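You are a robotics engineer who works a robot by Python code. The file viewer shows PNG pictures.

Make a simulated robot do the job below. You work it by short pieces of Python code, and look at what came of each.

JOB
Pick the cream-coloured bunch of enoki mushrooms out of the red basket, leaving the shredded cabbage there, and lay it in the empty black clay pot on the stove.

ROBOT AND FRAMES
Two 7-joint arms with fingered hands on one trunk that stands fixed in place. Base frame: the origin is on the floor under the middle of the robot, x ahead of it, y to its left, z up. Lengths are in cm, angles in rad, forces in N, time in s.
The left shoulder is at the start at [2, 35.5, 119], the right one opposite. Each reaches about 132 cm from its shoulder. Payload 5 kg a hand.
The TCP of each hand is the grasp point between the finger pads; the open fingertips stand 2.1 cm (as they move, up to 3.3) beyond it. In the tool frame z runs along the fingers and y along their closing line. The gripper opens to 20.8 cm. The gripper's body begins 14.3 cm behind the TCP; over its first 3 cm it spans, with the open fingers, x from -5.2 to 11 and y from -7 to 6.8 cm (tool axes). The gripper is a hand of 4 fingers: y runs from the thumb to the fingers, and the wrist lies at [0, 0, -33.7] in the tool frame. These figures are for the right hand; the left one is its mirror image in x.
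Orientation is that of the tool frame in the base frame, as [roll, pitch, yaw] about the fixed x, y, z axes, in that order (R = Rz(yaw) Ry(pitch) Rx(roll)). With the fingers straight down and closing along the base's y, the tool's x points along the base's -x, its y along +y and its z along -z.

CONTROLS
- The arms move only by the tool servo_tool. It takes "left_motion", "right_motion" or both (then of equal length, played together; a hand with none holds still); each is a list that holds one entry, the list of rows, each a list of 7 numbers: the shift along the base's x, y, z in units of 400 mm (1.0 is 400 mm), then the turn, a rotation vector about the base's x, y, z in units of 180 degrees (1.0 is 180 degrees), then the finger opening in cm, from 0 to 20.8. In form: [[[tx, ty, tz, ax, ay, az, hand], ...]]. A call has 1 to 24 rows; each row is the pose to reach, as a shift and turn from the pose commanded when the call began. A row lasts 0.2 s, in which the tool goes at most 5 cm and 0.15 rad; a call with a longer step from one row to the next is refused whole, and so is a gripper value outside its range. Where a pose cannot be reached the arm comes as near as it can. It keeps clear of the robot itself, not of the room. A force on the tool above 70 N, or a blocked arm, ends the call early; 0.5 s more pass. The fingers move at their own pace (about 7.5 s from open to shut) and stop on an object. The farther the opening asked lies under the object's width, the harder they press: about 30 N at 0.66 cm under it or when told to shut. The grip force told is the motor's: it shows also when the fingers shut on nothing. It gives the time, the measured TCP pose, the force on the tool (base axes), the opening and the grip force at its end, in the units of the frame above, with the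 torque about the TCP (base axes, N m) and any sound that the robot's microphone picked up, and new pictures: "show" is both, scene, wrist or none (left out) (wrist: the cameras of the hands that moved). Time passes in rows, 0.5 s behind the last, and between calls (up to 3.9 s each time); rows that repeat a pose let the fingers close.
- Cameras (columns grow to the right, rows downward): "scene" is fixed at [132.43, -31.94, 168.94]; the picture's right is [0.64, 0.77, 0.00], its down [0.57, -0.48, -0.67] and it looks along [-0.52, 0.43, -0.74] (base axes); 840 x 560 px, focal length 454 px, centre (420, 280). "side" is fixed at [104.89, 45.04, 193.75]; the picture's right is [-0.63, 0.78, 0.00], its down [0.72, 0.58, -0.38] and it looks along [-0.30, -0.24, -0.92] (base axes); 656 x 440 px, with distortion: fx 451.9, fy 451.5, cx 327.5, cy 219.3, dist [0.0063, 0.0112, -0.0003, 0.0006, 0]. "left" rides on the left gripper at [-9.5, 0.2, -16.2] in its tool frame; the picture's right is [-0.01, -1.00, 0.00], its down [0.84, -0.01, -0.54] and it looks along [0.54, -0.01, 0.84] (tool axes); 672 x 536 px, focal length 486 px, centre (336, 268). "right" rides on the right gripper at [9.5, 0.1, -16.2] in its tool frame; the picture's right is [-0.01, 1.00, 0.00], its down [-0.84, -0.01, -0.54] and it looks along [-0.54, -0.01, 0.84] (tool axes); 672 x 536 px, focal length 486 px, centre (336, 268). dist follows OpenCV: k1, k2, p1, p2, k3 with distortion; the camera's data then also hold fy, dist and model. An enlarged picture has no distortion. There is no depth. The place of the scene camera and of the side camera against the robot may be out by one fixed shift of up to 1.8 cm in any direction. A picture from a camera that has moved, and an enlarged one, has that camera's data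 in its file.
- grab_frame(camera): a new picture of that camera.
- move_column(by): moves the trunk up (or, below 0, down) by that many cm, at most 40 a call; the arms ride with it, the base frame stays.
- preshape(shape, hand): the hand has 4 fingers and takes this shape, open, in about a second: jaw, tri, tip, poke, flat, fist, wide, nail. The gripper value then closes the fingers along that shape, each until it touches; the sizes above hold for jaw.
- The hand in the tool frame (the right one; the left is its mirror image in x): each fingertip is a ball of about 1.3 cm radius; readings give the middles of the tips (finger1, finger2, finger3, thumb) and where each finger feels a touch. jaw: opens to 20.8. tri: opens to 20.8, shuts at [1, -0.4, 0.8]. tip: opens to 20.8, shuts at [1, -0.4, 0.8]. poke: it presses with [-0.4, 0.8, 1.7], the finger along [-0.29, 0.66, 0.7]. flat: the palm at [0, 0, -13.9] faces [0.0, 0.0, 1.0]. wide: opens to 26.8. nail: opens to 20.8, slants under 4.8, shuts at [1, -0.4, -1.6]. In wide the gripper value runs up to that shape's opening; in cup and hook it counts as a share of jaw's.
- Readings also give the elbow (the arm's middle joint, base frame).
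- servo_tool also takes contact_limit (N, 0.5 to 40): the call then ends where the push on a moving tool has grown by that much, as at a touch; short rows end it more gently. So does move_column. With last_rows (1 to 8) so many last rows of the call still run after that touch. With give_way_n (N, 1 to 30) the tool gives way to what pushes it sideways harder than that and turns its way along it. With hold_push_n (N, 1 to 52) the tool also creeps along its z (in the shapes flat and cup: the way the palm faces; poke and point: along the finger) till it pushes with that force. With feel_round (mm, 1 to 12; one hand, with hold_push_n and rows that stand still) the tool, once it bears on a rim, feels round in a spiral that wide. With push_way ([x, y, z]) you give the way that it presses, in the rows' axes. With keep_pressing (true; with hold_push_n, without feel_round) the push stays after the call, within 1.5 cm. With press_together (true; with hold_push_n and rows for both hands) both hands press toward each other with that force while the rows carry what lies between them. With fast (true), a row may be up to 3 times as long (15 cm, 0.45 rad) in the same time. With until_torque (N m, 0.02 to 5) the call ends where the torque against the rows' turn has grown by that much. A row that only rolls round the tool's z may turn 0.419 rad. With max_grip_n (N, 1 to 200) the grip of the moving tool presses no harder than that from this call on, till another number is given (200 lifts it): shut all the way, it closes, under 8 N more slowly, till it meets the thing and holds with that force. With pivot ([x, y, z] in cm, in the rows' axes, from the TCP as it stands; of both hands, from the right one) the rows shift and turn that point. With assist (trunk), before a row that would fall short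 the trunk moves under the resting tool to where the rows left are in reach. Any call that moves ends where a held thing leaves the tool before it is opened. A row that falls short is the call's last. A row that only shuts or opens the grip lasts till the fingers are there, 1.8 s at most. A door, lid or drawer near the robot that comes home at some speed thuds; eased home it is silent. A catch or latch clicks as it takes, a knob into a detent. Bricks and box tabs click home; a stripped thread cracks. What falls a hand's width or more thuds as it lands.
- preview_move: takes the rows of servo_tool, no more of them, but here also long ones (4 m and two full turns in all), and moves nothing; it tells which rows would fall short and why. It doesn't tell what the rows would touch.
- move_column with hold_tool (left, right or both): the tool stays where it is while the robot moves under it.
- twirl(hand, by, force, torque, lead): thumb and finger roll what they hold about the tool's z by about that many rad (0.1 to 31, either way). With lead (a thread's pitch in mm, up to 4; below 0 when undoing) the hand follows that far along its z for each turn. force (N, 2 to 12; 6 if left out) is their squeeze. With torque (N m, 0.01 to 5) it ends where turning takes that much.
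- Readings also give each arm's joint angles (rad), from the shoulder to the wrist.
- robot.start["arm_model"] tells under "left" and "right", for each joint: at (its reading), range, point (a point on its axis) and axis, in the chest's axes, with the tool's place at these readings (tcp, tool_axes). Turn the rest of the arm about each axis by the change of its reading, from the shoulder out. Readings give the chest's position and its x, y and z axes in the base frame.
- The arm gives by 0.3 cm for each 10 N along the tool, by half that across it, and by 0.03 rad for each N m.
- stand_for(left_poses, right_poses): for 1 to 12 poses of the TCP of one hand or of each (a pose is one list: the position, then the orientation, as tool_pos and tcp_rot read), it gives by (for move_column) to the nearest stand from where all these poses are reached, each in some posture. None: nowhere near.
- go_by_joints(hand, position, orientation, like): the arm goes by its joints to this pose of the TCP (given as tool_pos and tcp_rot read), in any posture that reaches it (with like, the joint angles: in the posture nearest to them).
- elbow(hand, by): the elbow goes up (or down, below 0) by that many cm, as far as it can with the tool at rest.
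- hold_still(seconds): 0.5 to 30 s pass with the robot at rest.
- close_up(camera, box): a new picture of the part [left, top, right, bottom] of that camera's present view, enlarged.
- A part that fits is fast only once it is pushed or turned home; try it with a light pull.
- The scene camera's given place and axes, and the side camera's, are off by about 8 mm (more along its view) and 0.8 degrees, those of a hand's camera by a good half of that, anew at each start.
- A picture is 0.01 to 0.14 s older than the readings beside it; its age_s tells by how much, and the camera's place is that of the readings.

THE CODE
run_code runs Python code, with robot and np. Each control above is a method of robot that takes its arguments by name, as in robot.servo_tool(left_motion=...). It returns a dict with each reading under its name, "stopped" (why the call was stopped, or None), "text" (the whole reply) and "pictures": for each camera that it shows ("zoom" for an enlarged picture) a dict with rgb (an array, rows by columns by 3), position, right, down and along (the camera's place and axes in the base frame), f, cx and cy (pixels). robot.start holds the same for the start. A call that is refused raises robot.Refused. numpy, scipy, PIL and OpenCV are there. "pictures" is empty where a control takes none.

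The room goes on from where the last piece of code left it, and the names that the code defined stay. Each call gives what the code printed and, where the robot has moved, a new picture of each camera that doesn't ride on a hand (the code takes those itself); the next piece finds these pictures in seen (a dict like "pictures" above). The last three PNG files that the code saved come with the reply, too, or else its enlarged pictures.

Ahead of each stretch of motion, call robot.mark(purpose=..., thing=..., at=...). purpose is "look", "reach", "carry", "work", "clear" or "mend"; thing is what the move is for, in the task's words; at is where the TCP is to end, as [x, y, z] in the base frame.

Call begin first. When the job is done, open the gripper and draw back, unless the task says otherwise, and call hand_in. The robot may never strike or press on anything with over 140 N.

Request:
begin()

```text
The code runs in /workdir/runs/start0.
time: 0.0
left_tool_pos: [48.72, 29.91, 125.82]
left_tcp_rot: [-3.141, -0.002, -2.95]
left_force: [0.2, -0.1, -0.7]
left_torque: [0.01, -0.03, -0.01]
left_grip_width: 20.79
left_grip_force: 0.0
left_shape: jaw
left_fingertips: [[-2.92, 11.67, 0.78], [2.94, 11.71, 0.8], [2.86, -11.78, 0.75], [-2.89, -11.77, 0.79]]
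left_joint angles: [2.178, 0.813, -1.433, 1.925, -0.944, 1.934, -0.119]
left_elbow: [32.9, 70.18, 140.9]
right_tool_pos: [64.82, -18.67, 117.21]
right_tcp_rot: [3.141, 0.001, -2.951]
right_force: [-0.2, 0.2, 0.6]
right_torque: [-0.02, -0.03, -0.02]
right_grip_width: 20.8
right_grip_force: 0.1
right_shape: jaw
right_fingertips: [[2.91, 11.65, 0.93], [-2.91, 11.6, 0.93], [-2.92, -11.64, 0.92], [2.98, -11.67, 0.84]]
right_joint angles: [2.009, 0.543, -1.522, 1.635, -1.171, 1.81, 2.531]
right_elbow: [43.19, -58.59, 138.52]
trunk travel left (down, up): [-56.7, 5.4]
chest position: [-0.05, -0.08, 118.86]
chest axes: [[1.0, 0.0, -0.001], [0.0, 1.0, 0.0], [0.001, 0.0, 1.0]]
at 0 s; pictures: scene, side
```

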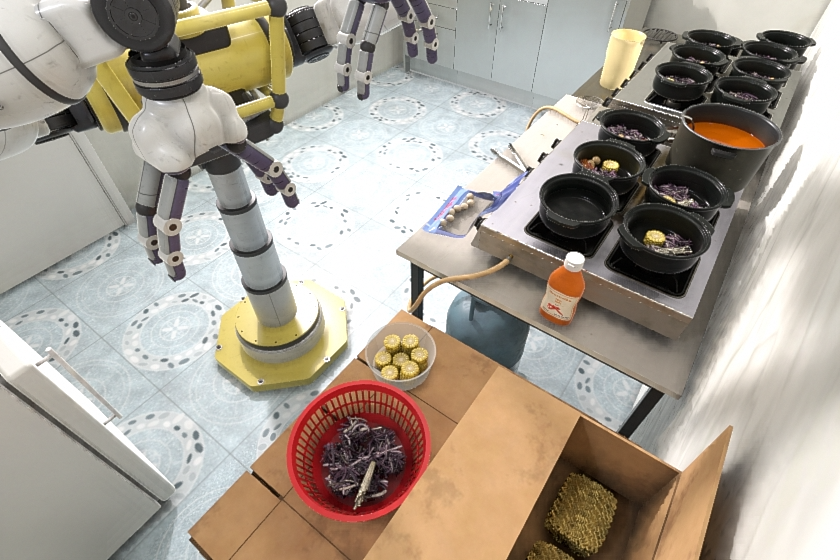

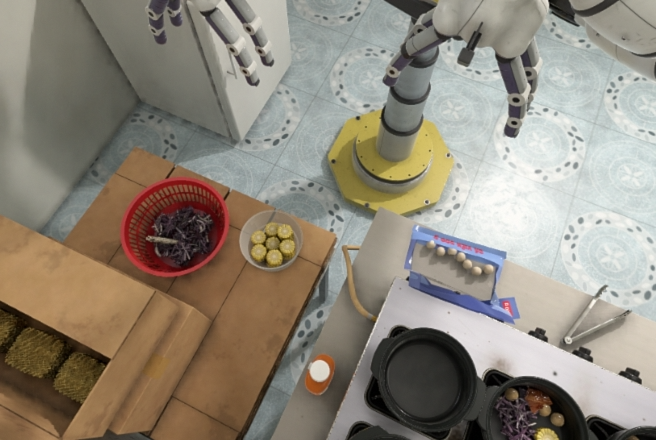

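```python
from PIL import Image
import cv2
print(robot.start.keys())
for k,v in robot.start['pictures'].items():
    print(k,{a:(b if a!='rgb' else b.shape) for a,b in v.items()})
z1=robot.close_up(camera='scene',box=[300,410,430,530])
z2=robot.close_up(camera='side',box=[125,190,225,280])
for z in (z1,z2):
    print({a:(b if a!='rgb' else b.shape) for a,b in z['pictures']['zoom'].items()})
w=robot.grab_frame(camera='right')
print(w['text'])
Image.fromarray(z1['pictures']['zoom']['rgb']).save('z1.png')
Image.fromarray(z2['pictures']['zoom']['rgb']).save('z2.png')
Image.fromarray(w['pictures']['right']['rgb']).save('w.png')
print(robot.start['arm_model'])
```

```text
dict_keys(['stopped', 'text', 'time', 'left_tool_pos', 'left_tcp_rot', 'left_force', 'left_torque', 'left_grip_width', 'left_grip_force', 'left_shape', 'left_fingertips', 'left_joint angles', 'left_elbow', 'right_tool_pos', 'right_tcp_rot', 'right_force', 'right_torque', 'right_grip_width', 'right_grip_force', 'right_shape', 'right_fingertips', 'right_joint angles', 'right_elbow', 'trunk travel left (down, up)', 'chest position', 'chest axes', 'pictures', 'arm_model'])
scene {'position': array([132.43, -31.94, 168.94]), 'right': array([0.6434, 0.7656, 0.    ]), 'down': array([ 0.5664, -0.476 , -0.6728]), 'along': array([-0.5151,  0.4329, -0.7398]), 'f': 453.8, 'cx': 420.0, 'cy': 280.0, 'age_s': 0.074, 'rgb': (560, 840, 3)}
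right {'position': array([ 55.65, -20.43, 133.5 ]), 'right': array([-1.746e-01,  9.846e-01,  5.000e-04]), 'down': array([0.8295, 0.1468, 0.5389]), 'along': array([ 0.5305,  0.0945, -0.8424]), 'f': 486.4, 'cx': 336.0, 'cy': 268.0, 'age_s': 0.1, 'rgb': (536, 672, 3)}
left {'position': array([ 58.  ,  31.62, 142.03]), 'right': array([ 0.2056, -0.9786,  0.0024]), 'down': array([-0.8254, -0.1721,  0.5378]), 'along': array([-0.5259, -0.1126, -0.8431]), 'f': 486.4, 'cx': 336.0, 'cy': 268.0, 'age_s': 0.082, 'rgb': (536, 672, 3)}
side {'position': array([104.89,  45.04, 193.75]), 'right': array([-0.6276,  0.7785,  0.    ]), 'down': array([ 0.7191,  0.5797, -0.3833]), 'along': array([-0.2984, -0.2406, -0.9236]), 'f': 451.9, 'cx': 327.5, 'cy': 219.3, 'fy': 451.5, 'dist': array([ 0.0063,  0.0112, -0.0003,  0.0006,  0.    ]), 'model': 'radial', 'age_s': 0.096, 'rgb': (440, 656, 3)}
{'position': array([132.43, -31.94, 168.94]), 'right': array([0.6434, 0.7656, 0.    ]), 'down': array([ 0.5664, -0.476 , -0.6728]), 'along': array([-0.5151,  0.4329, -0.7398]), 'f': 2117.8, 'cx': 676.7, 'cy': -606.7, 'age_s': 0.074, 'rgb': (560, 840, 3)}
{'position': array([104.89,  45.04, 193.75]), 'right': array([-0.6276,  0.7785,  0.    ]), 'down': array([ 0.7191,  0.5797, -0.3833]), 'along': array([-0.2984, -0.2406, -0.9236]), 'f': 2226.0, 'cx': 1078.6, 'cy': 144.3, 'age_s': 0.096, 'rgb': (444, 656, 3)}
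taken
{'left': {'at': [2.17747, 0.81402, -1.43204, 1.9258, -0.94387, 1.93313, -0.11798], 'range': [[-1.15192, 2.96706], [-0.40143, 2.56563], [-2.56563, 2.56563], [0.03491, 2.51327], [-2.86234, 2.86234], [-2.00713, 2.00713], [-3.00197, 3.00197]], 'point': [[2.0, 26.86, 0.0], [2.0, 35.53, 0.0], [10.63, 46.65, 5.98], [32.65, 70.06, 21.89], [39.57, 58.31, 29.29], [48.68, 29.83, 40.66], [48.68, 29.83, 35.16]], 'axis': [[0.0, -1.0, 0.0], [-0.5701, 0.0, 0.8216], [-0.564, -0.7271, -0.3914], [0.6473, -0.095, -0.7563], [-0.2847, 0.8903, -0.3554], [0.9523, 0.305, 0.0011], [-0.0014, 0.0006, 1.0]], 'slides': [False, False, False, False, False, False, False], 'tcp': [48.72, 29.81, 6.94], 'tool_axes': [[-0.9816, -0.1909, -0.0012], [-0.1909, 0.9816, -0.0009], [0.0014, -0.0006, -1.0]]}, 'right': {'at': [2.00852, 0.54245, -1.52228, 1.63468, -1.17059, 1.8106, 2.53055], 'range': [[-1.15192, 2.96706], [-0.40143, 2.56563], [-2.56563, 2.56563], [0.03491, 2.51327], [-2.86234, 2.86234], [-2.00713, 2.00713], [-3.00197, 3.00197]], 'point': [[2.0, -26.86, 0.0], [2.0, -35.53, 0.0], [13.86, -43.42, 5.55], [43.19, -58.66, 19.47], [52.14, -47.03, 24.48], [64.81, -18.67, 32.12], [64.81, -18.66, 26.62]], 'axis': [[0.0, -1.0, 0.0], [0.4238, 0.0, -0.9057], [0.7757, -0.5163, 0.363], [-0.446, -0.0416, 0.894], [0.396, 0.8866, 0.2388], [-0.913, 0.408, -0.0007], [0.0012, 0.0009, -1.0]], 'slides': [False, False, False, False, False, False, False], 'tcp': [64.85, -18.64, -1.6], 'tool_axes': [[-0.9819, -0.1896, -0.0013], [-0.1896, 0.9819, 0.0007], [0.0012, 0.0009, -1.0]]}}
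at 0 s; pictures: z1.png, z2.png, w.png
```

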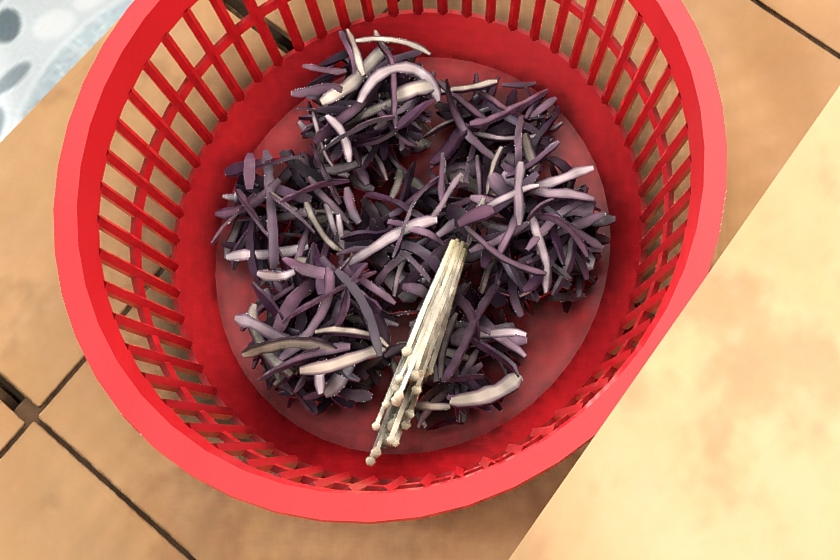

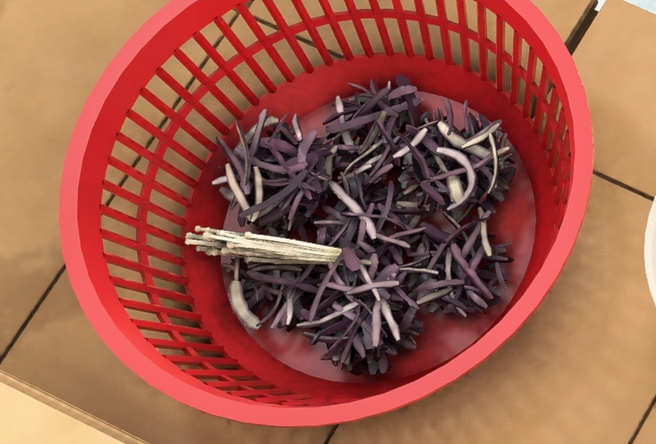

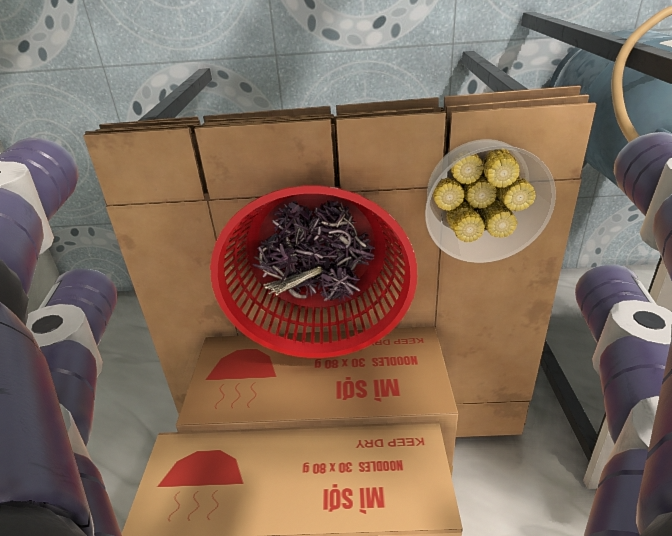

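```python
def ray(p,u,v):
    if 'dist' in p and p.get('dist') is not None:
        K=np.array([[p['f'],0,p['cx']],[0,p['fy'],p['cy']],[0,0,1]])
        x,y=cv2.undistortPoints(np.array([[[u,v]]],float),K,np.array(p['dist']))[0,0]
    else:
        x,y=(u-p['cx'])/p['f'],(v-p['cy'])/p['f']
    d=x*np.array(p['right'])+y*np.array(p['down'])+np.array(p['along'])
    return np.array(p['position'],float),d/np.linalg.norm(d)
def tri(*rs):
    A=np.zeros((3,3));b=np.zeros(3)
    for o,d in rs:
        M=np.eye(3)-np.outer(d,d);A+=M;b+=M@o
    x=np.linalg.solve(A,b)
    return x.round(2),[round(float(np.linalg.norm(np.cross(x-o,d))),2) for o,d in rs]
def onz(p,u,v,z):
    o,d=ray(p,u,v);return o+d*(z-o[2])/d[2]
def proj(p,X):
    X=np.atleast_2d(X)-p['position']
    z=X@p['along']
    return np.c_[p['cx']+p['f']*(X@p['right'])/z,p['cy']+p['f']*(X@p['down'])/z]
Z1=z1['pictures']['zoom'];Z2=z2['pictures']['zoom']
Z3=robot.close_up(camera='right',box=[240,190,390,310])['pictures']['zoom']
Image.fromarray(Z3['rgb']).save('z3.png')
Z4=robot.close_up(camera='scene',box=[510,150,650,260])['pictures']['zoom']
Image.fromarray(Z4['rgb']).save('z4.png')
Z5=robot.close_up(camera='side',box=[345,315,515,440])['pictures']['zoom']
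Image.fromarray(Z5['rgb']).save('z5.png')
print(tri(ray(Z1,457,243),ray(Z2,340,255)))
print(tri(ray(Z1,370,461),ray(Z2,188,238)))
```

```text
(array([ 97.89, -16.19,  70.86]), [0.1, 0.1])
(array([102.73, -24.44,  69.92]), [0.09, 0.09])
at 0 s; pictures: z3.png, z4.png, z5.png
```

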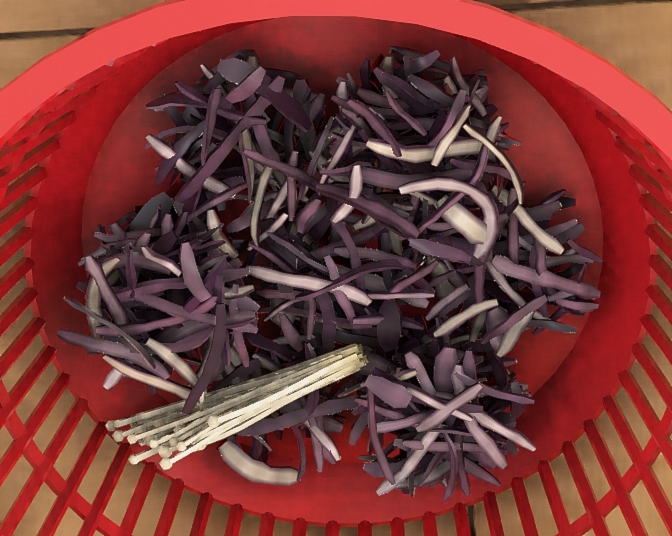

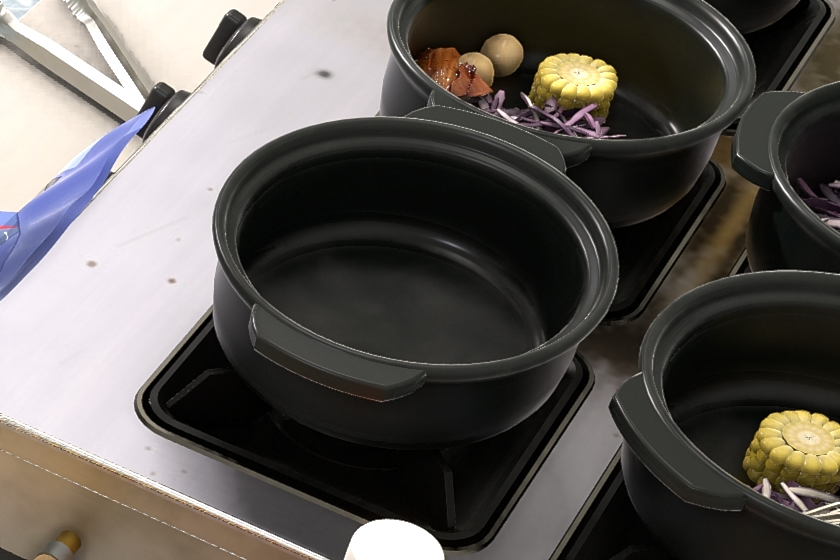

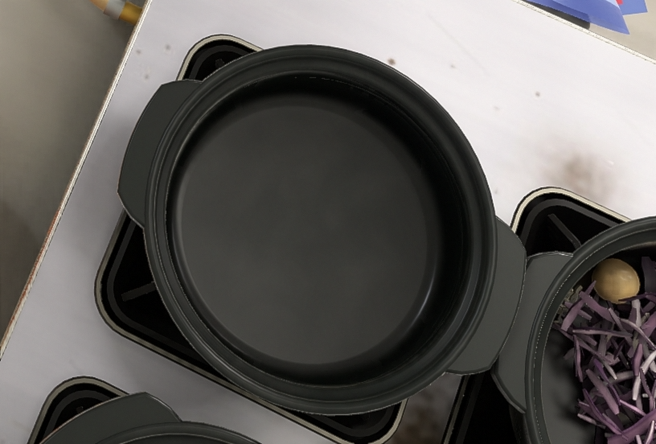

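```python
from scipy.optimize import least_squares
print('root',tri(ray(Z1,457,243),ray(Z2,340,255),ray(Z3,362,356)))
print('tip',tri(ray(Z1,370,461),ray(Z2,188,238),ray(Z3,110,427)))
print('root pairs',tri(ray(Z1,457,243),ray(Z3,362,356)),tri(ray(Z2,340,255),ray(Z3,362,356)))
def fitcircle(obs,x0):
    def res(x):
        r=[]
        for p,pts in obs:
            for u,v in pts:
                q=onz(p,u,v,x[2]); r.append(np.hypot(q[0]-x[0],q[1]-x[1])-x[3])
        return r
    s=least_squares(res,x0);return s.x.round(2),np.abs(s.fun).max().round(2)
print('pot',fitcircle([(Z4,[(213,220),(380,117),(618,265),(450,380),(300,128),(530,156),(560,350),(240,290)]),(Z5,[(310,44),(144,220),(496,230),(330,415),(200,90),(440,105),(200,357),(450,365)])],[100,50,95,11]))
W=w['pictures']['right'];S=robot.start['pictures']['scene'];D=robot.start['pictures']['side']
print('basket',fitcircle([(Z1,[(54,220),(360,521),(727,170),(150,432),(560,460),(130,10),(682,10)]),(Z2,[(60,200),(300,426),(594,140),(130,362),(490,358)]),(W,[(211,268),(417,270),(315,185),(315,358)])],[95,-15,80,15]))
print('basket floor',fitcircle([(Z1,[(216,270),(609,240),(410,451),(290,410),(560,375),(550,100)]),(Z2,[(536,220),(500,310),(440,360),(470,103)]),(Z3,[(82,230),(603,240),(120,110),(550,100),(565,375)])],[95,-15,70,9]))
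# bottle cap
print('cap',tri(ray(S,574,258),ray(D,319,371)))
# box corners
print('box',tri(ray(S,498,365),ray(D,156,291),ray(W,451,423)))
Z6=robot.close_up(camera='scene',box=[340,330,760,560])['pictures']['zoom']
Image.fromarray(Z6['rgb']).save('z6.png')
Z7=robot.close_up(camera='side',box=[0,170,380,440])['pictures']['zoom']
Image.fromarray(Z7['rgb']).save('z7.png')
Image.fromarray(robot.start['pictures']['left']['rgb']).save('l.png')
```

```text
root (array([ 97.37, -16.07,  69.53]), [0.2, 0.84, 0.81])
tip (array([102.36, -24.43,  68.73]), [0.15, 0.69, 0.64])
root pairs (array([ 97.21, -15.63,  68.63]), [0.16, 0.16]) (array([ 97.25, -16.12,  69.64]), [0.82, 0.82])
pot (array([88.18, 56.97, 99.43,  9.84]), np.float64(0.64))
basket (array([ 94.93, -17.04,  76.22,  14.73]), np.float64(0.89))
basket floor (array([ 94.89, -16.96,  67.14,   9.39]), np.float64(0.73))
cap (array([100.49,  39.43,  98.53]), [0.35, 0.35])
box (array([107.25,   4.18,  94.07]), [4.38, 4.78, 4.88])
at 0 s; pictures: z6.png, z7.png, l.png
```

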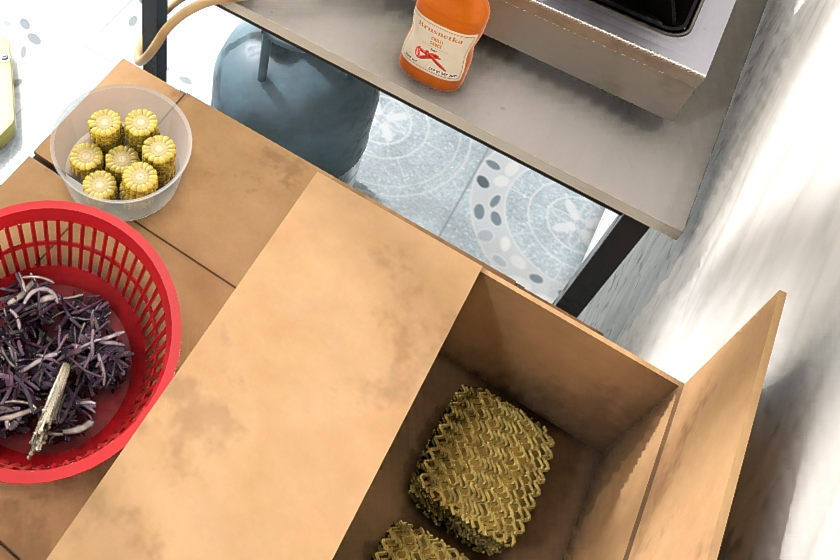

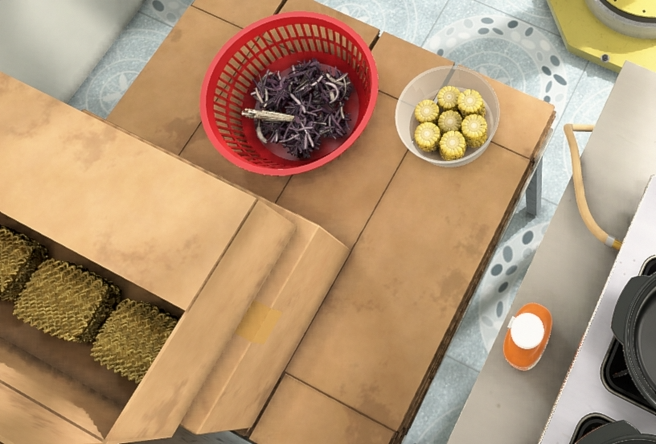

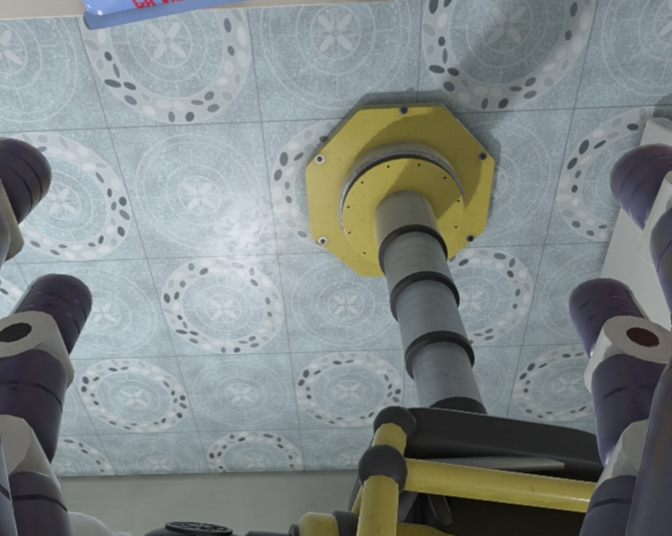

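```python
print('flap corner',tri(ray(Z6,318,172),ray(Z7,255,196)))
print('hinge corner',tri(ray(Z6,481,268),ray(Z7,186,311)))
print('far hinge corner',tri(ray(Z6,682,385),ray(Z7,104,441)))
c=tri(ray(Z6,318,172),ray(Z7,255,196))[0]
print('flap edge',onz(Z6,50,559,c[2]),onz(Z7,0,73,c[2]))
print('table corner',tri(ray(Z6,124,59),ray(Z7,556,104),ray(W,596,103)))
print('table corner2',tri(ray(S,188,533),ray(D,137,147),ray(W,85,133)))
print('lower box top corner',tri(ray(Z7,350,247),ray(W,457,404)))
print('upper box bot corner',tri(ray(Z7,297,223),ray(W,449,422)))
for z in (65,66,67): print(z,onz(W,207,338,z),onz(W,438,328,z))
```

```text
flap corner (array([109.97,   3.87, 103.6 ]), [0.18, 0.18])
hinge corner (array([124.13,   7.49, 103.3 ]), [0.12, 0.12])
far hinge corner (array([138.72,  11.06, 103.41]), [0.21, 0.21])
flap edge [118.60391959 -29.28282913 103.6       ] [119.58560088 -34.64565209 103.6       ]
table corner (array([65.8 , 17.  , 66.03]), [0.39, 0.44, 0.16])
table corner2 (array([ 82.87, -52.7 ,  65.01]), [0.32, 0.78, 0.83])
lower box top corner (array([108.42,   9.19,  81.41]), [1.58, 1.58])
upper box bot corner (array([108.96,   4.67,  86.84]), [1.06, 1.06])
65 [117.98985602 -33.45907917  65.        ] [108.29154211   7.7430528   65.        ]
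66 [117.07978513 -33.26887364  66.        ] [107.52305245   7.33176736  66.        ]
67 [116.16971424 -33.0786681   67.        ] [106.75456278   6.92048191  67.        ]
at 0 s; pictures: none, as the robot has not moved
```

```python
from scipy.spatial.transform import Rotation as Rot
def toolR(az_deg,tilt_deg,hand='left',side_deg=0):
    # fingers lean toward azimuth az; camera on the upper (far) side
    a=np.radians(az_deg);t=np.radians(tilt_deg)
    h=np.array([np.cos(a),np.sin(a),0]);
    z=h*np.sin(t)+np.array([0,0,-1])*np.cos(t)
    up=h*np.cos(t)+np.array([0,0,1])*np.sin(t)
    x=-up if hand=='left' else up
    y=np.cross(z,x)
    R=np.c_[x,y,z]
    return Rot.from_rotvec(h*np.radians(side_deg)).as_matrix()@R
def rpy(R): return Rot.from_matrix(R).as_euler('xyz').round(4).tolist()
flip=np.diag([-1,-1,1])
for az in (-59,-50,-40):
  for t in (20,25,30,35,40,45):
    out=[]
    for F in (np.eye(3),flip):
        r=robot.stand_for(left_poses=[[99.7,-20,69]+rpy(toolR(az,t)@F)])
        out.append(r['text'][:120])
    print(az,t,out)
for t in (0,20,40,50,60,70):
    r=robot.stand_for(right_poses=[[88,57,95]+rpy(toolR(47,t,'right'))]);print('right pot',t,r['text'][:120])
A=robot.close_up(camera='scene',box=[330,450,410,515])['pictures']['zoom']
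B=robot.close_up(camera='side',box=[135,218,195,260])['pictures']['zoom']
C=robot.close_up(camera='right',box=[252,245,342,312])['pictures']['zoom']
for n,p in zip('abc',(A,B,C)): Image.fromarray(p['rgb']).save(n+'.png')
```

```text
-59 20 ['by: None', 'by: None']
-59 25 ['by: None', 'by: None']
-59 30 ['by: None', 'by: None']
-59 35 ['by: -40.0', 'by: -40.0']
-59 40 ['by: -40.0', 'by: -40.0']
-59 45 ['by: -50.0', 'by: -50.0']
-50 20 ['by: None', 'by: None']
-50 25 ['by: None', 'by: None']
-50 30 ['by: None', 'by: None']
-50 35 ['by: -40.0', 'by: -40.0']
-50 40 ['by: -40.0', 'by: -40.0']
-50 45 ['by: -40.0', 'by: -40.0']
-40 20 ['by: None', 'by: None']
-40 25 ['by: None', 'by: None']
-40 30 ['by: -40.0', 'by: -40.0']
-40 35 ['by: -40.0', 'by: -40.0']
-40 40 ['by: -40.0', 'by: -40.0']
-40 45 ['by: -40.0', 'by: -40.0']
right pot 0 by: None
right pot 20 by: None
right pot 40 by: None
right pot 50 by: None
right pot 60 by: None
right pot 70 by: None
at 0 s; pictures: scene, side, a.png, b.png, c.png
```

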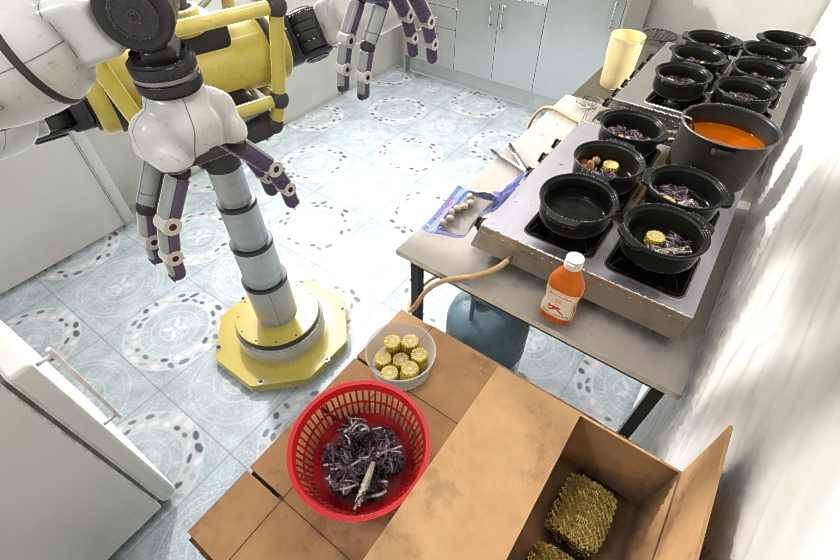

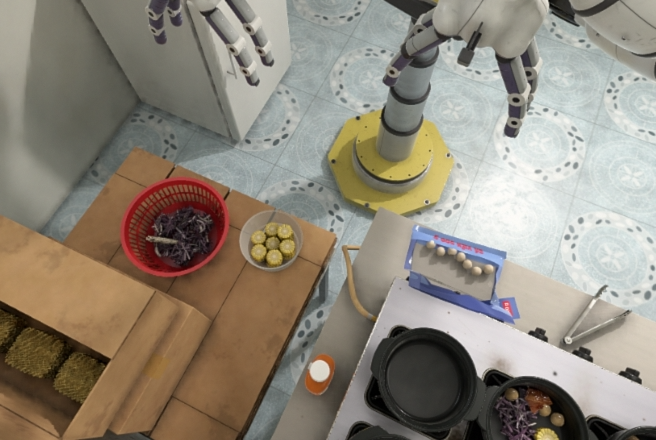

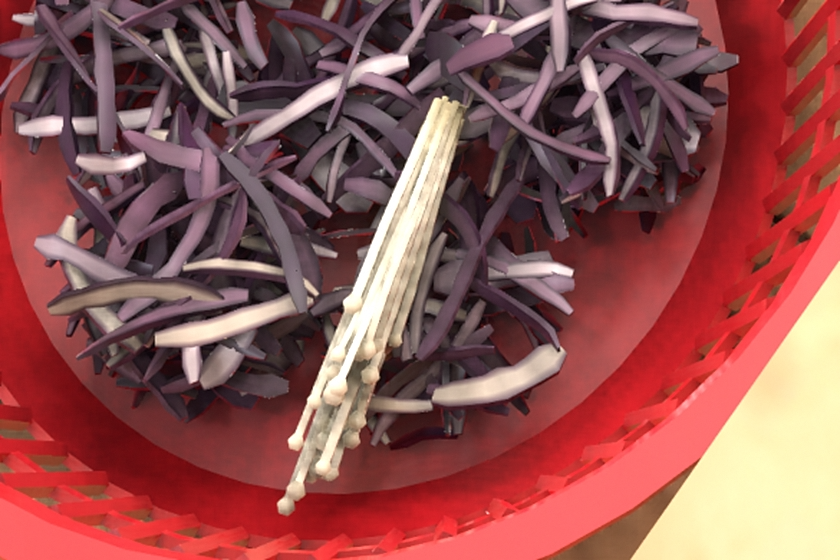

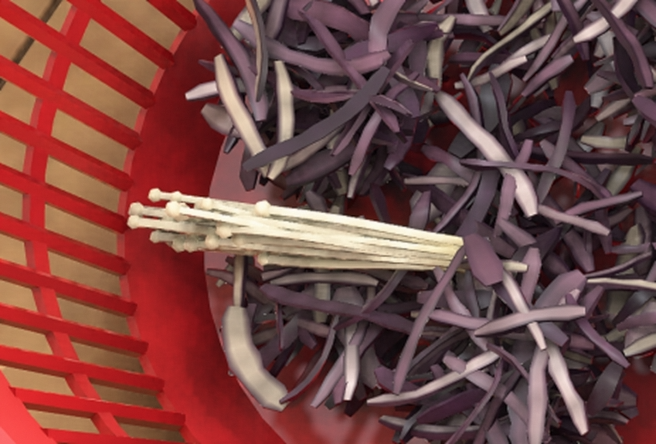

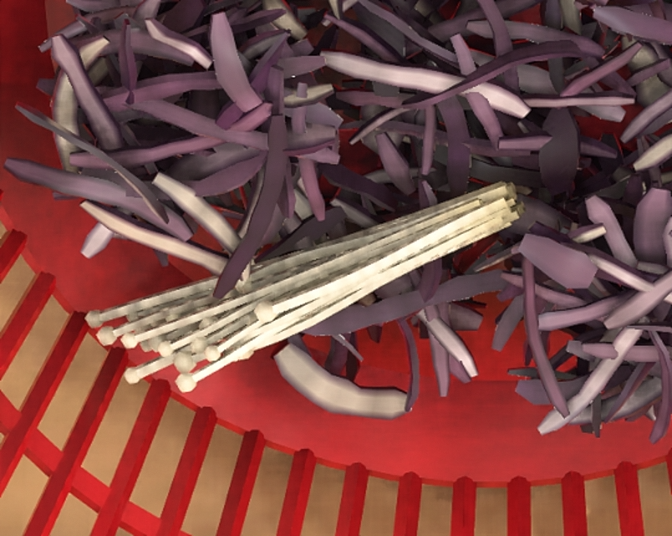

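```python
import time
t0=time.time()
for x in (85,95,100,105,110,115,120):
    r=robot.stand_for(left_poses=[[x,35,69]+rpy(toolR(0,0))]);print(x,r['text'][:200])
print(time.time()-t0)
def rows_to(p0,R0,p1,R1,g):
    return list((np.array(p1)-p0)/40)+list(Rot.from_matrix(R1@R0.T).as_rotvec()/np.pi)+[g]
p0=np.array(robot.start['left_tool_pos']);R0=Rot.from_euler('xyz',robot.start['left_tcp_rot']).as_matrix()
for F in (np.eye(3),flip):
    r=robot.preview_move(left_motion=[[rows_to(p0,R0,[90,-5,90],toolR(-55,35)@F,5),rows_to(p0,R0,[99.7,-20,69],toolR(-55,35)@F,5)]])
    print(r['text'])
for F in (np.eye(3),flip):
  for az in (-55,-20,15):
    r=robot.stand_for(left_poses=[[99.7,-20,69]+rpy(toolR(-55,35)@F),[88,57,94]+rpy(toolR(az,30)@F),[88,57,108]+rpy(toolR(az,30)@F)]);print(az,r['text'])
```

```text
85 by: -20.0
95 by: -20.0
100 by: None
105 by: None
110 by: None
115 by: None
120 by: None
0.9118762016296387
every row is in reach
left fingertips at the last pose, as now bent (base frame): [[110.9, -15.7, 70.0], [108.2, -11.8, 66.7], [89.1, -25.2, 66.7], [91.8, -29.1, 70.0]]
every row is in reach
left fingertips at the last pose, as now bent (base frame): [[89.0, -25.2, 66.7], [91.8, -29.1, 70.0], [110.9, -15.7, 70.0], [108.2, -11.8, 66.7]]
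-55 by: None
-20 by: -30.0
15 by: -30.0
-55 by: None
-20 by: -30.0
15 by: -30.0
at 0 s; pictures: scene, side
```

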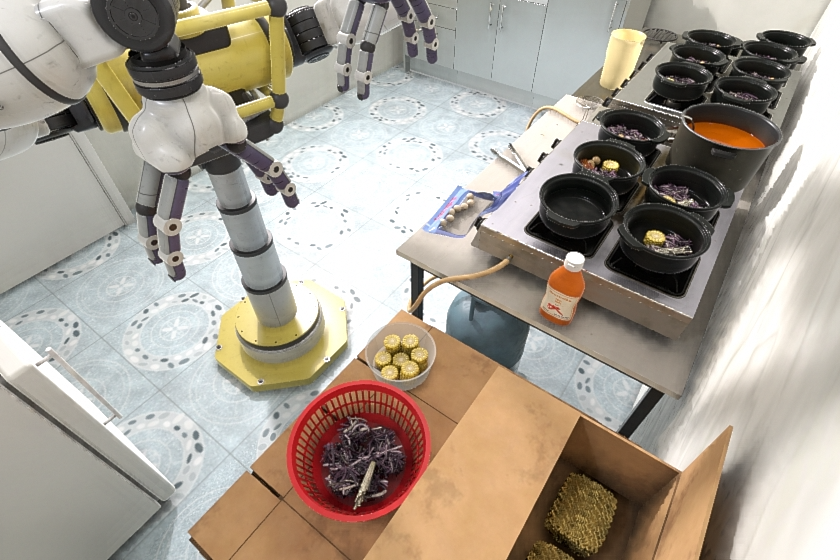

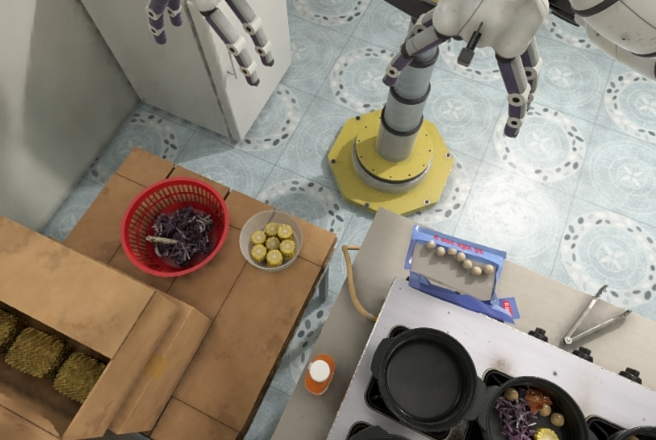

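```python
robot.mark(purpose='reach',thing='bunch of enoki mushrooms',at=[100.5,-21,71.5])
r=robot.move_column(by=-20)
print(r['text'])
W2=robot.grab_frame(camera='right')['pictures']['right']
uv=proj(W2,[99.5,-19.5,69])[0];print(uv)
C2=robot.close_up(camera='right',box=[int(uv[0]-56),int(uv[1]-48),int(uv[0]+56),int(uv[1]+41)])['pictures']['zoom']
Image.fromarray(W2['rgb']).save('w2.png');Image.fromarray(C2['rgb']).save('c2.png')
```

```text
time: 3.0
left_tool_pos: [48.82, 29.8, 105.91]
left_tcp_rot: [-3.139, 0.0, -2.95]
left_force: [1.1, -0.1, -0.4]
left_torque: [0.01, -0.05, 0.0]
left_grip_width: 20.79
left_grip_force: 0.1
left_shape: jaw
left_fingertips: [[-2.92, 11.67, 0.78], [2.94, 11.71, 0.8], [2.86, -11.78, 0.75], [-2.89, -11.77, 0.79]]
left_joint angles: [2.1, 0.799, -1.269, 1.941, -0.963, 2.009, -0.044]
left_elbow: [35.95, 69.63, 117.76]
right_tool_pos: [64.81, -18.6, 97.36]
right_tcp_rot: [3.141, 0.002, -2.951]
right_force: [0.2, 0.0, -0.1]
right_torque: [-0.03, -0.03, 0.02]
right_grip_width: 20.8
right_grip_force: 0.1
right_shape: jaw
right_fingertips: [[2.91, 11.65, 0.93], [-2.91, 11.6, 0.93], [-2.92, -11.64, 0.92], [2.98, -11.67, 0.84]]
right_joint angles: [1.957, 0.541, -1.384, 1.66, -1.227, 1.894, 2.583]
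right_elbow: [45.59, -58.7, 114.86]
trunk travel left (down, up): [-36.7, 25.4]
chest position: [1.11, -0.05, 98.77]
chest axes: [[0.9992, 0.0, -0.0398], [0.0, 1.0, 0.0], [0.0398, 0.0, 0.9992]]
[279.76673941 368.30137341]
at 3 s; pictures: scene, side, w2.png, c2.png
```

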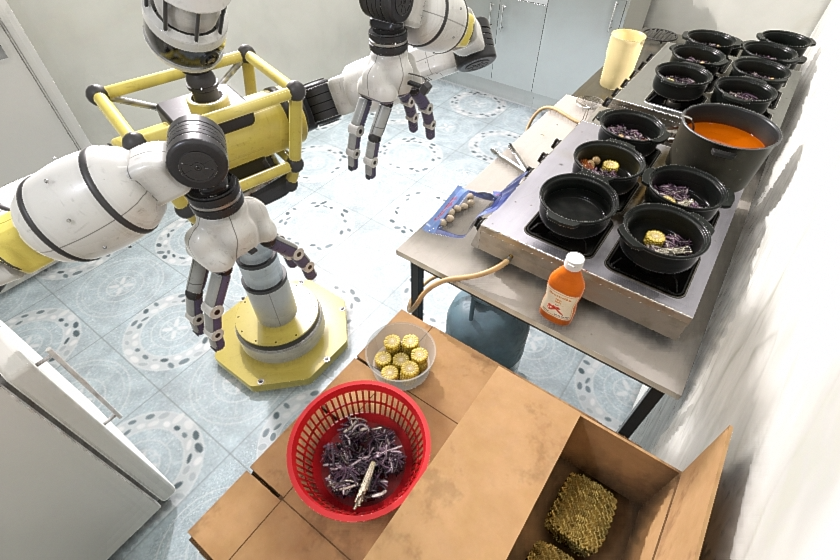

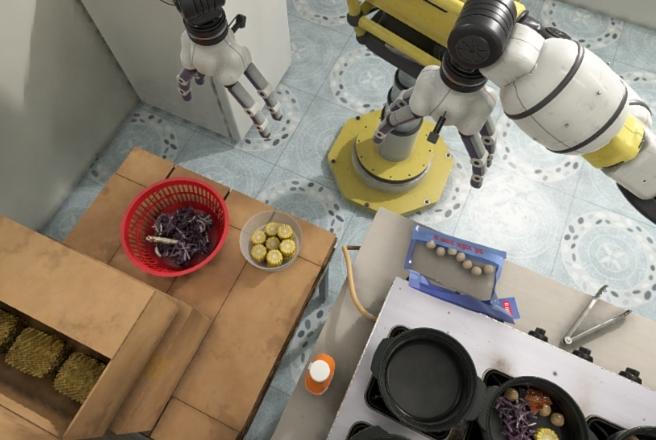

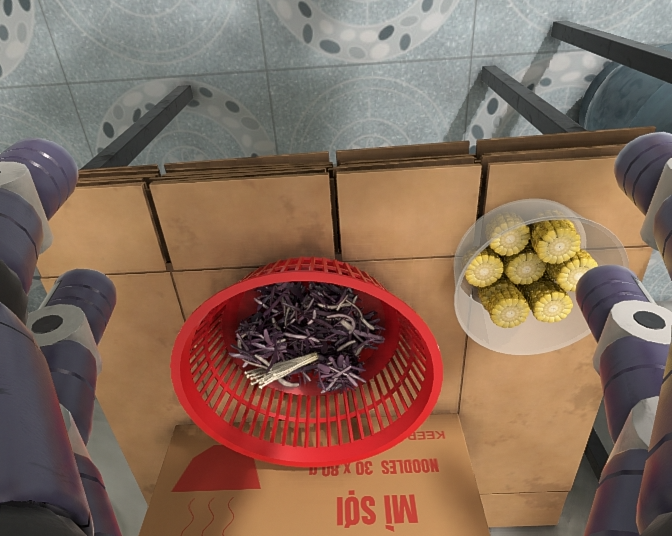

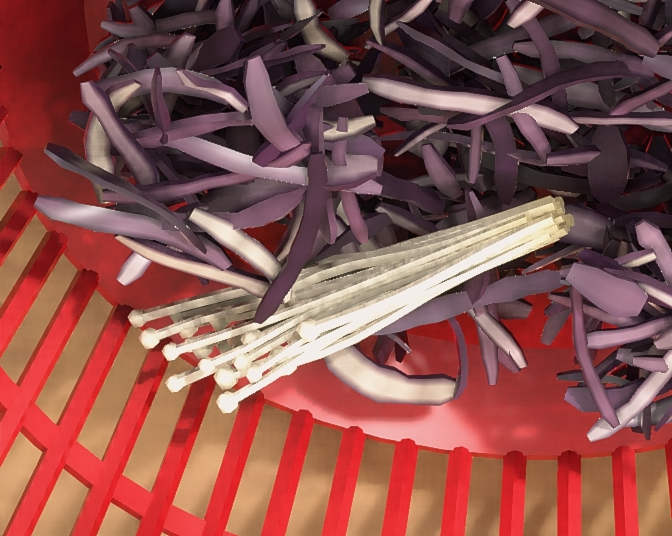

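```python
last=r
feat={
 'cap_short':[(A,352,303),(B,263,208),(C,264,311),(C2,308,330)],
 'cap_big':[(A,335,390),(B,175,210),(C,186,381),(C2,228,402)],
 'cap_l':[(A,296,441),(B,154,195),(C,132,376),(C2,176,383)],
 'cap_long':[(A,286,505),(C,94,319),(C2,137,318)],
 'root':[(A,449,103),(C,513,201),(C2,560,217)],
 'wide1':[(A,436,397),(B,237,308),(C,283,352)],
 'wide2':[(A,560,352),(B,283,402),(C,405,402),(C2,456,388)],
 'cw1':[(A,245,135),(B,440,95),(C,325,60),(C2,367,84)],
 'cw2':[(A,408,62),(B,533,213),(C,527,112),(C2,577,129)],
 'darktip':[(A,303,310),(B,243,167),(C,218,297),(C2,259,322)],
 'darkbase':[(A,222,153),(B,388,68),(C,278,118),(C2,318,154)],
 'leaf1':[(A,447,68),(B,467,237),(C,523,245),(C2,571,274)],
 'leaf2':[(A,515,42),(B,497,285),(C,595,275),(C2,646,302)],
 'lw1':[(A,156,340),(B,218,56),(C,84,205),(C2,118,238)],
 'tcorner':[(Z6,124,59),(Z7,556,104),(W,596,103)],
 'tcorner2':[(S,188,533),(D,137,147),(W,85,133)],
 'flap':[(Z6,318,172),(Z7,255,196)],
 'hinge':[(Z6,481,268),(Z7,186,311)],
 'cap':[(S,574,258),(D,319,371)],
}
camname={}
for n,ps in dict(scene=[S,Z1,Z4,Z6,A],side=[D,Z2,Z5,Z7,B],right=[W,W2,Z3,C,C2]).items():
    for p in ps: camname[id(p)]=n
def corr(p,c):
    M=np.c_[p['right'],p['down'],p['along']]
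    M2=M@Rot.from_rotvec(c[3:]).as_matrix()
    q=dict(p);q['position']=np.array(p['position'])+M@c[:3];q['right'],q['down'],q['along']=M2.T
    return q
def bundle(feat,cams=('scene','side','right'),known={}):
    names=list(feat)
    X0=np.array([tri(*[ray(*o) for o in feat[n]])[0] for n in names])
    nc=len(cams)
    def res(x):
        cs=dict(zip(cams,x[:6*nc].reshape(nc,6)));X=x[6*nc:].reshape(-1,3);out=[]
        for n,P in zip(names,X):
            for p,u,v in feat[n]:
                o,d=ray(corr(p,cs[camname[id(p)]]),u,v)
                e=(P-o)/np.linalg.norm(P-o)-d
                out+=list(e*p['f']/2.5)
        for n in cams:
            k=1 if n in('scene','side') else .5
            out+=list(cs[n][:3]/(0.7*k if k==1 else .3))+list(cs[n][3:]/(np.radians(.55)*k))
        return out
    s=least_squares(res,np.r_[np.zeros(6*nc),X0.ravel()])
    return dict(zip(cams,s.x[:6*nc].reshape(nc,6))),dict(zip(names,s.x[6*nc:].reshape(-1,3))),s
cs,P,s=bundle(feat)
np.set_printoptions(suppress=True,precision=2)
print(s.cost,{k:(v[:3],np.degrees(v[3:])) for k,v in cs.items()})
for n in P: print(n,P[n])
cc=lambda p:corr(p,cs[camname[id(p)]])
potobs=[(Z4,[(213,220),(380,117),(618,265),(450,380),(300,128),(530,156),(560,350),(240,290)]),(Z5,[(310,44),(144,220),(496,230),(330,415),(200,90),(440,105),(200,357),(450,365)])]
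basobs=[(Z1,[(54,220),(360,521),(727,170),(150,432),(560,460),(130,10),(682,10)]),(Z2,[(60,200),(300,426),(594,140),(130,362),(490,358)]),(W,[(211,268),(417,270),(315,185),(315,358)]),(W2,[(171,365),(443,370),(305,467)])]
flobs=[(Z1,[(216,270),(609,240),(410,451),(290,410),(560,375),(550,100)]),(Z2,[(536,220),(500,310),(440,360),(470,103)]),(Z3,[(82,230),(603,240),(120,110),(550,100),(565,375)])]
for n,o,x0 in (('pot',potobs,[88,57,99,10]),('basket',basobs,[95,-17,76,15]),('floor',flobs,[95,-17,67,9])):
    print(n,fitcircle([(cc(p),u) for p,u in o],x0))
```

```text
26.25987125723505 {'scene': (array([0.4 , 0.27, 0.25]), array([ 0.08,  0.4 , -0.01])), 'side': (array([0.38, 0.41, 0.04]), array([-0.52,  0.43, -0.18])), 'right': (array([-0.14, -0.02, -0.14]), array([-0.13,  0.62,  0.48]))}
cap_short [100.54 -19.65  69.24]
cap_big [102.14 -21.11  69.96]
cap_l [102.33 -22.29  69.51]
cap_long [102.69 -23.31  67.34]
root [ 97.71 -14.73  67.95]
wide1 [102.99 -19.09  67.21]
wide2 [104.06 -16.16  67.03]
cw1 [ 94.99 -19.15  67.7 ]
cw2 [ 95.88 -14.72  67.22]
darktip [100.05 -20.68  69.67]
darkbase [ 95.55 -19.98  69.35]
leaf1 [ 97.62 -14.5   69.71]
leaf2 [ 98.14 -12.85  69.7 ]
lw1 [ 98.26 -23.74  69.54]
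tcorner [65.97 18.78 64.67]
tcorner2 [ 83.04 -51.8   63.19]
flap [110.27   5.21 102.27]
hinge [124.52   8.81 101.96]
cap [100.78  41.11  97.56]
pot (array([88.39, 58.78, 98.61,  9.95]), np.float64(0.72))
basket (array([ 95.23, -15.87,  75.17,  14.91]), np.float64(0.22))
floor (array([ 95.21, -15.82,  65.42,   9.53]), np.float64(0.22))
at 3 s; pictures: none, as the robot has not moved
```

```python
from scipy.spatial.transform import Slerp
from math import comb
def pose(r): return np.array(r['left_tool_pos'],float),Rot.from_euler('xyz',r['left_tcp_rot']).as_matrix()
def bez(pts,s):
    n=len(pts)-1
    return sum(comb(n,i)*(1-s)**(n-i)*s**i*np.array(p,float) for i,p in enumerate(pts))
def path(r,via,p1,R1,g0,g1,n,ease=True,rotw=(0,1)):
    p0,R0=pose(r);pts=[p0]+list(via)+[p1]
    ss=np.linspace(0,1,400);Q=np.array([bez(pts,s) for s in ss]);L=np.r_[0,np.cumsum(np.linalg.norm(np.diff(Q,axis=0),axis=1))]
    rv=Rot.from_matrix(R1@R0.T).as_rotvec();rows=[];poses=[]
    for i in range(1,n+1):
        t=i/n;u=(0.7*(1-np.cos(np.pi*t))/2+0.3*t) if ease else t
        p=bez(pts,np.interp(u*L[-1],L,ss)) if L[-1]>1e-6 else p0
        k=np.clip((u-rotw[0])/(rotw[1]-rotw[0]),0,1)
        rows.append([float(v) for v in list((p-p0)/40)+list(rv*k/np.pi)+[g0+(g1-g0)*t]])
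        poses.append((p,Rot.from_rotvec(rv*k).as_matrix()@R0))
    a=np.array([[0]*7]+rows);d=np.diff(a,axis=0)
    print('max step cm',(np.linalg.norm(d[:,:3],axis=1)*40).max().round(2),'rad',(np.linalg.norm(d[:,3:6],axis=1)*np.pi).max().round(3))
    return rows,poses
Rg=toolR(-58.5,35,'left',3)
PIN=np.array([2.9,0,0.8])
h=np.array([np.cos(np.radians(-58.5)),np.sin(np.radians(-58.5)),0])
pinch=np.array([99.1,-17.7,68.8])
hover=pinch+[0,0,13]-2.5*h-Rg@PIN
print(hover)
rows,poses=path(last,[[85,22,102]],hover,Rg,20.0,6.5,24)
rp=np.array(last['right_tool_pos']);rR=Rot.from_euler('xyz',last['right_tcp_rot']).as_matrix()
rt=rp+np.array(last['right_fingertips'])@rR.T
for (p,R),row in list(zip(poses,rows))[1::2]:
    g=row[6]/2+1.3
    pts=p+np.array([[sx*2.9,sy*yy,zz] for sx in(-1,1) for sy in (-1,1) for yy,zz in((g,.8),(9,-7),(6,-14),(5,-30))])@R.T
    print(p,'to right tips',np.linalg.norm(pts[:,None]-rt[None],axis=2).min().round(1),'to carton face',((np.array([110,4.5])-pts[:,:2])@[.97,.245]).min().round(1))
p0,R0=pose(last)
print(robot.preview_move(left_motion=[rows[1::2]+[rows_to(p0,R0,pinch-Rg@PIN-[0,1,1],Rg,3)]])['text'])
```

```text
[ 98.69 -17.27  84.12]
max step cm 4.39 rad 0.079
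[ 51.52  29.17 105.6 ] to right tips 28.3 to carton face 46.7
[ 55.83  27.93 104.99] to right tips 26.7 to carton face 42.2
[ 61.46  25.83 103.98] to right tips 24.0 to carton face 36.4
[ 67.91  22.63 102.47] to right tips 21.3 to carton face 30.2
[ 74.58  18.21 100.4 ] to right tips 18.1 to carton face 24.2
[80.84 12.7  97.85] to right tips 16.3 to carton face 19.0
[86.26  6.49 94.98] to right tips 15.2 to carton face 15.1
[90.62  0.11 92.05] to right tips 15.6 to carton face 12.6
[93.92 -5.87 89.31] to right tips 18.0 to carton face 10.7
[ 96.27 -10.98  86.98] to right tips 19.9 to carton face 9.5
[ 97.82 -14.86  85.21] to right tips 21.0 to carton face 8.9
[ 98.69 -17.27  84.12] to right tips 20.7 to carton face 8.6
every row is in reach
left fingertips at the last pose, as now bent (base frame): [[111.3, -16.7, 71.7], [109.0, -12.6, 68.4], [89.1, -24.8, 67.1], [91.4, -28.9, 70.4]]
at 3 s; pictures: scene, side
```

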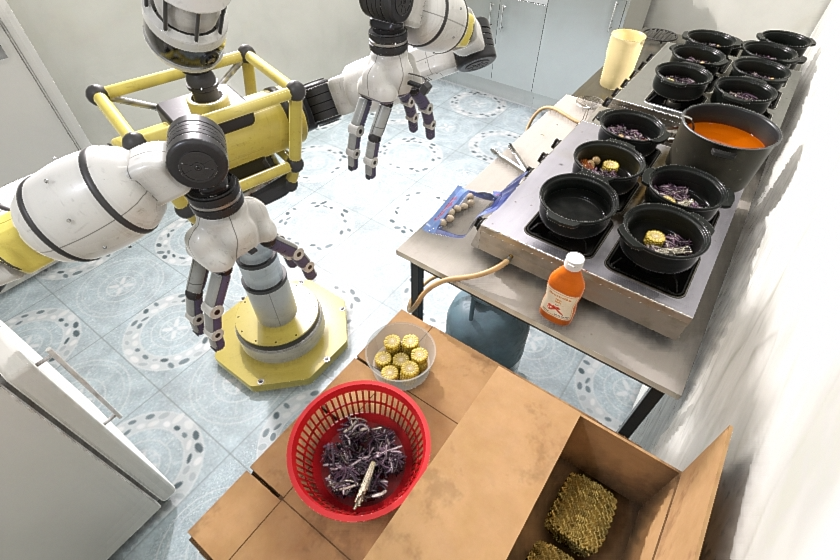

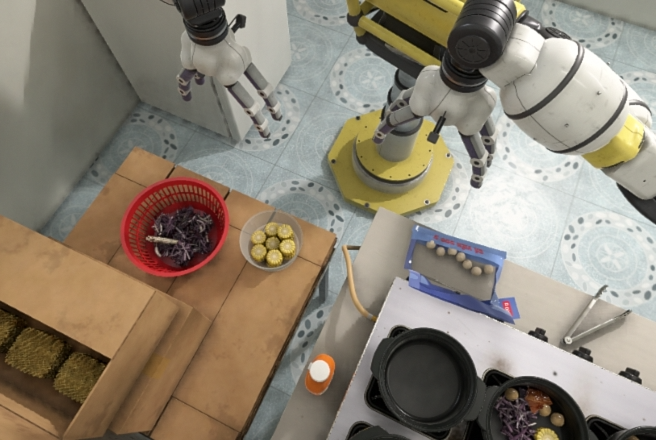

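```python
robot.mark(purpose='reach',thing='bunch of enoki mushrooms',at=hover.round(1).tolist())
last=robot.servo_tool(left_motion=[rows],show='wrist')
print(last['text'])
L1=robot.grab_frame(camera='left')['pictures']['left']
W3=robot.grab_frame(camera='right')['pictures']['right']
uv=proj(L1,[100,-19,68.5])[0];print(uv)
L1z=robot.close_up(camera='left',box=[int(uv[0]-125),int(uv[1]-100),int(uv[0]+125),int(uv[1]+100)])['pictures']['zoom']
Image.fromarray(L1['rgb']).save('l1.png');Image.fromarray(L1z['rgb']).save('l1z.png');Image.fromarray(W3['rgb']).save('w3.png')
for n in list(P)[:14]: print(n,proj(L1z,P[n])[0])
```

```text
time: 8.3
left_tool_pos: [98.6, -17.22, 84.01]
left_tcp_rot: [3.076, 0.608, 2.087]
left_force: [-0.1, -0.8, 0.1]
left_torque: [0.06, -0.02, 0.02]
left_grip_width: 6.52
left_grip_force: 0.1
left_shape: jaw
left_fingertips: [[-2.94, 4.53, 0.83], [2.85, 4.47, 0.82], [2.92, -4.49, 0.8], [-2.91, -4.44, 0.79]]
left_joint angles: [1.719, -0.023, -1.473, 0.815, -1.492, 1.108, -1.773]
left_elbow: [53.6, 30.76, 104.91]
right_tool_pos: [64.81, -18.67, 97.34]
right_tcp_rot: [3.141, 0.001, -2.951]
right_force: [0.8, -0.9, 0.4]
right_torque: [-0.01, 0.0, 0.0]
right_grip_width: 20.8
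right_grip_force: 0.1
right_shape: jaw
right_fingertips: [[2.91, 11.65, 0.93], [-2.91, 11.6, 0.93], [-2.92, -11.64, 0.92], [2.98, -11.67, 0.84]]
right_joint angles: [1.955, 0.541, -1.386, 1.66, -1.229, 1.892, 2.583]
right_elbow: [45.6, -58.44, 114.89]
left joints allow a turn about the tool's z of: [1.222, -4.712]
trunk travel left (down, up): [-36.7, 25.4]
chest position: [0.99, 0.04, 99.05]
chest axes: [[0.9992, 0.0, -0.0392], [0.0, 1.0, 0.0], [0.0392, 0.0, 0.9992]]
[340.8  235.48]
cap_short [332.82 233.98]
cap_big [309.48 148.16]
cap_l [328.36 109.22]
cap_long [340.73  88.89]
root [326.03 452.27]
wide1 [249.65 214.01]
wide2 [161.18 284.1 ]
cw1 [500.24 366.74]
cw2 [383.88 487.67]
darktip [370.18 207.49]
darkbase [504.83 325.67]
leaf1 [321.   464.05]
leaf2 [268.77 508.28]
lw1 [493.24 144.06]
at 8 s; pictures: scene, side, l1.png, l1z.png, w3.png
```

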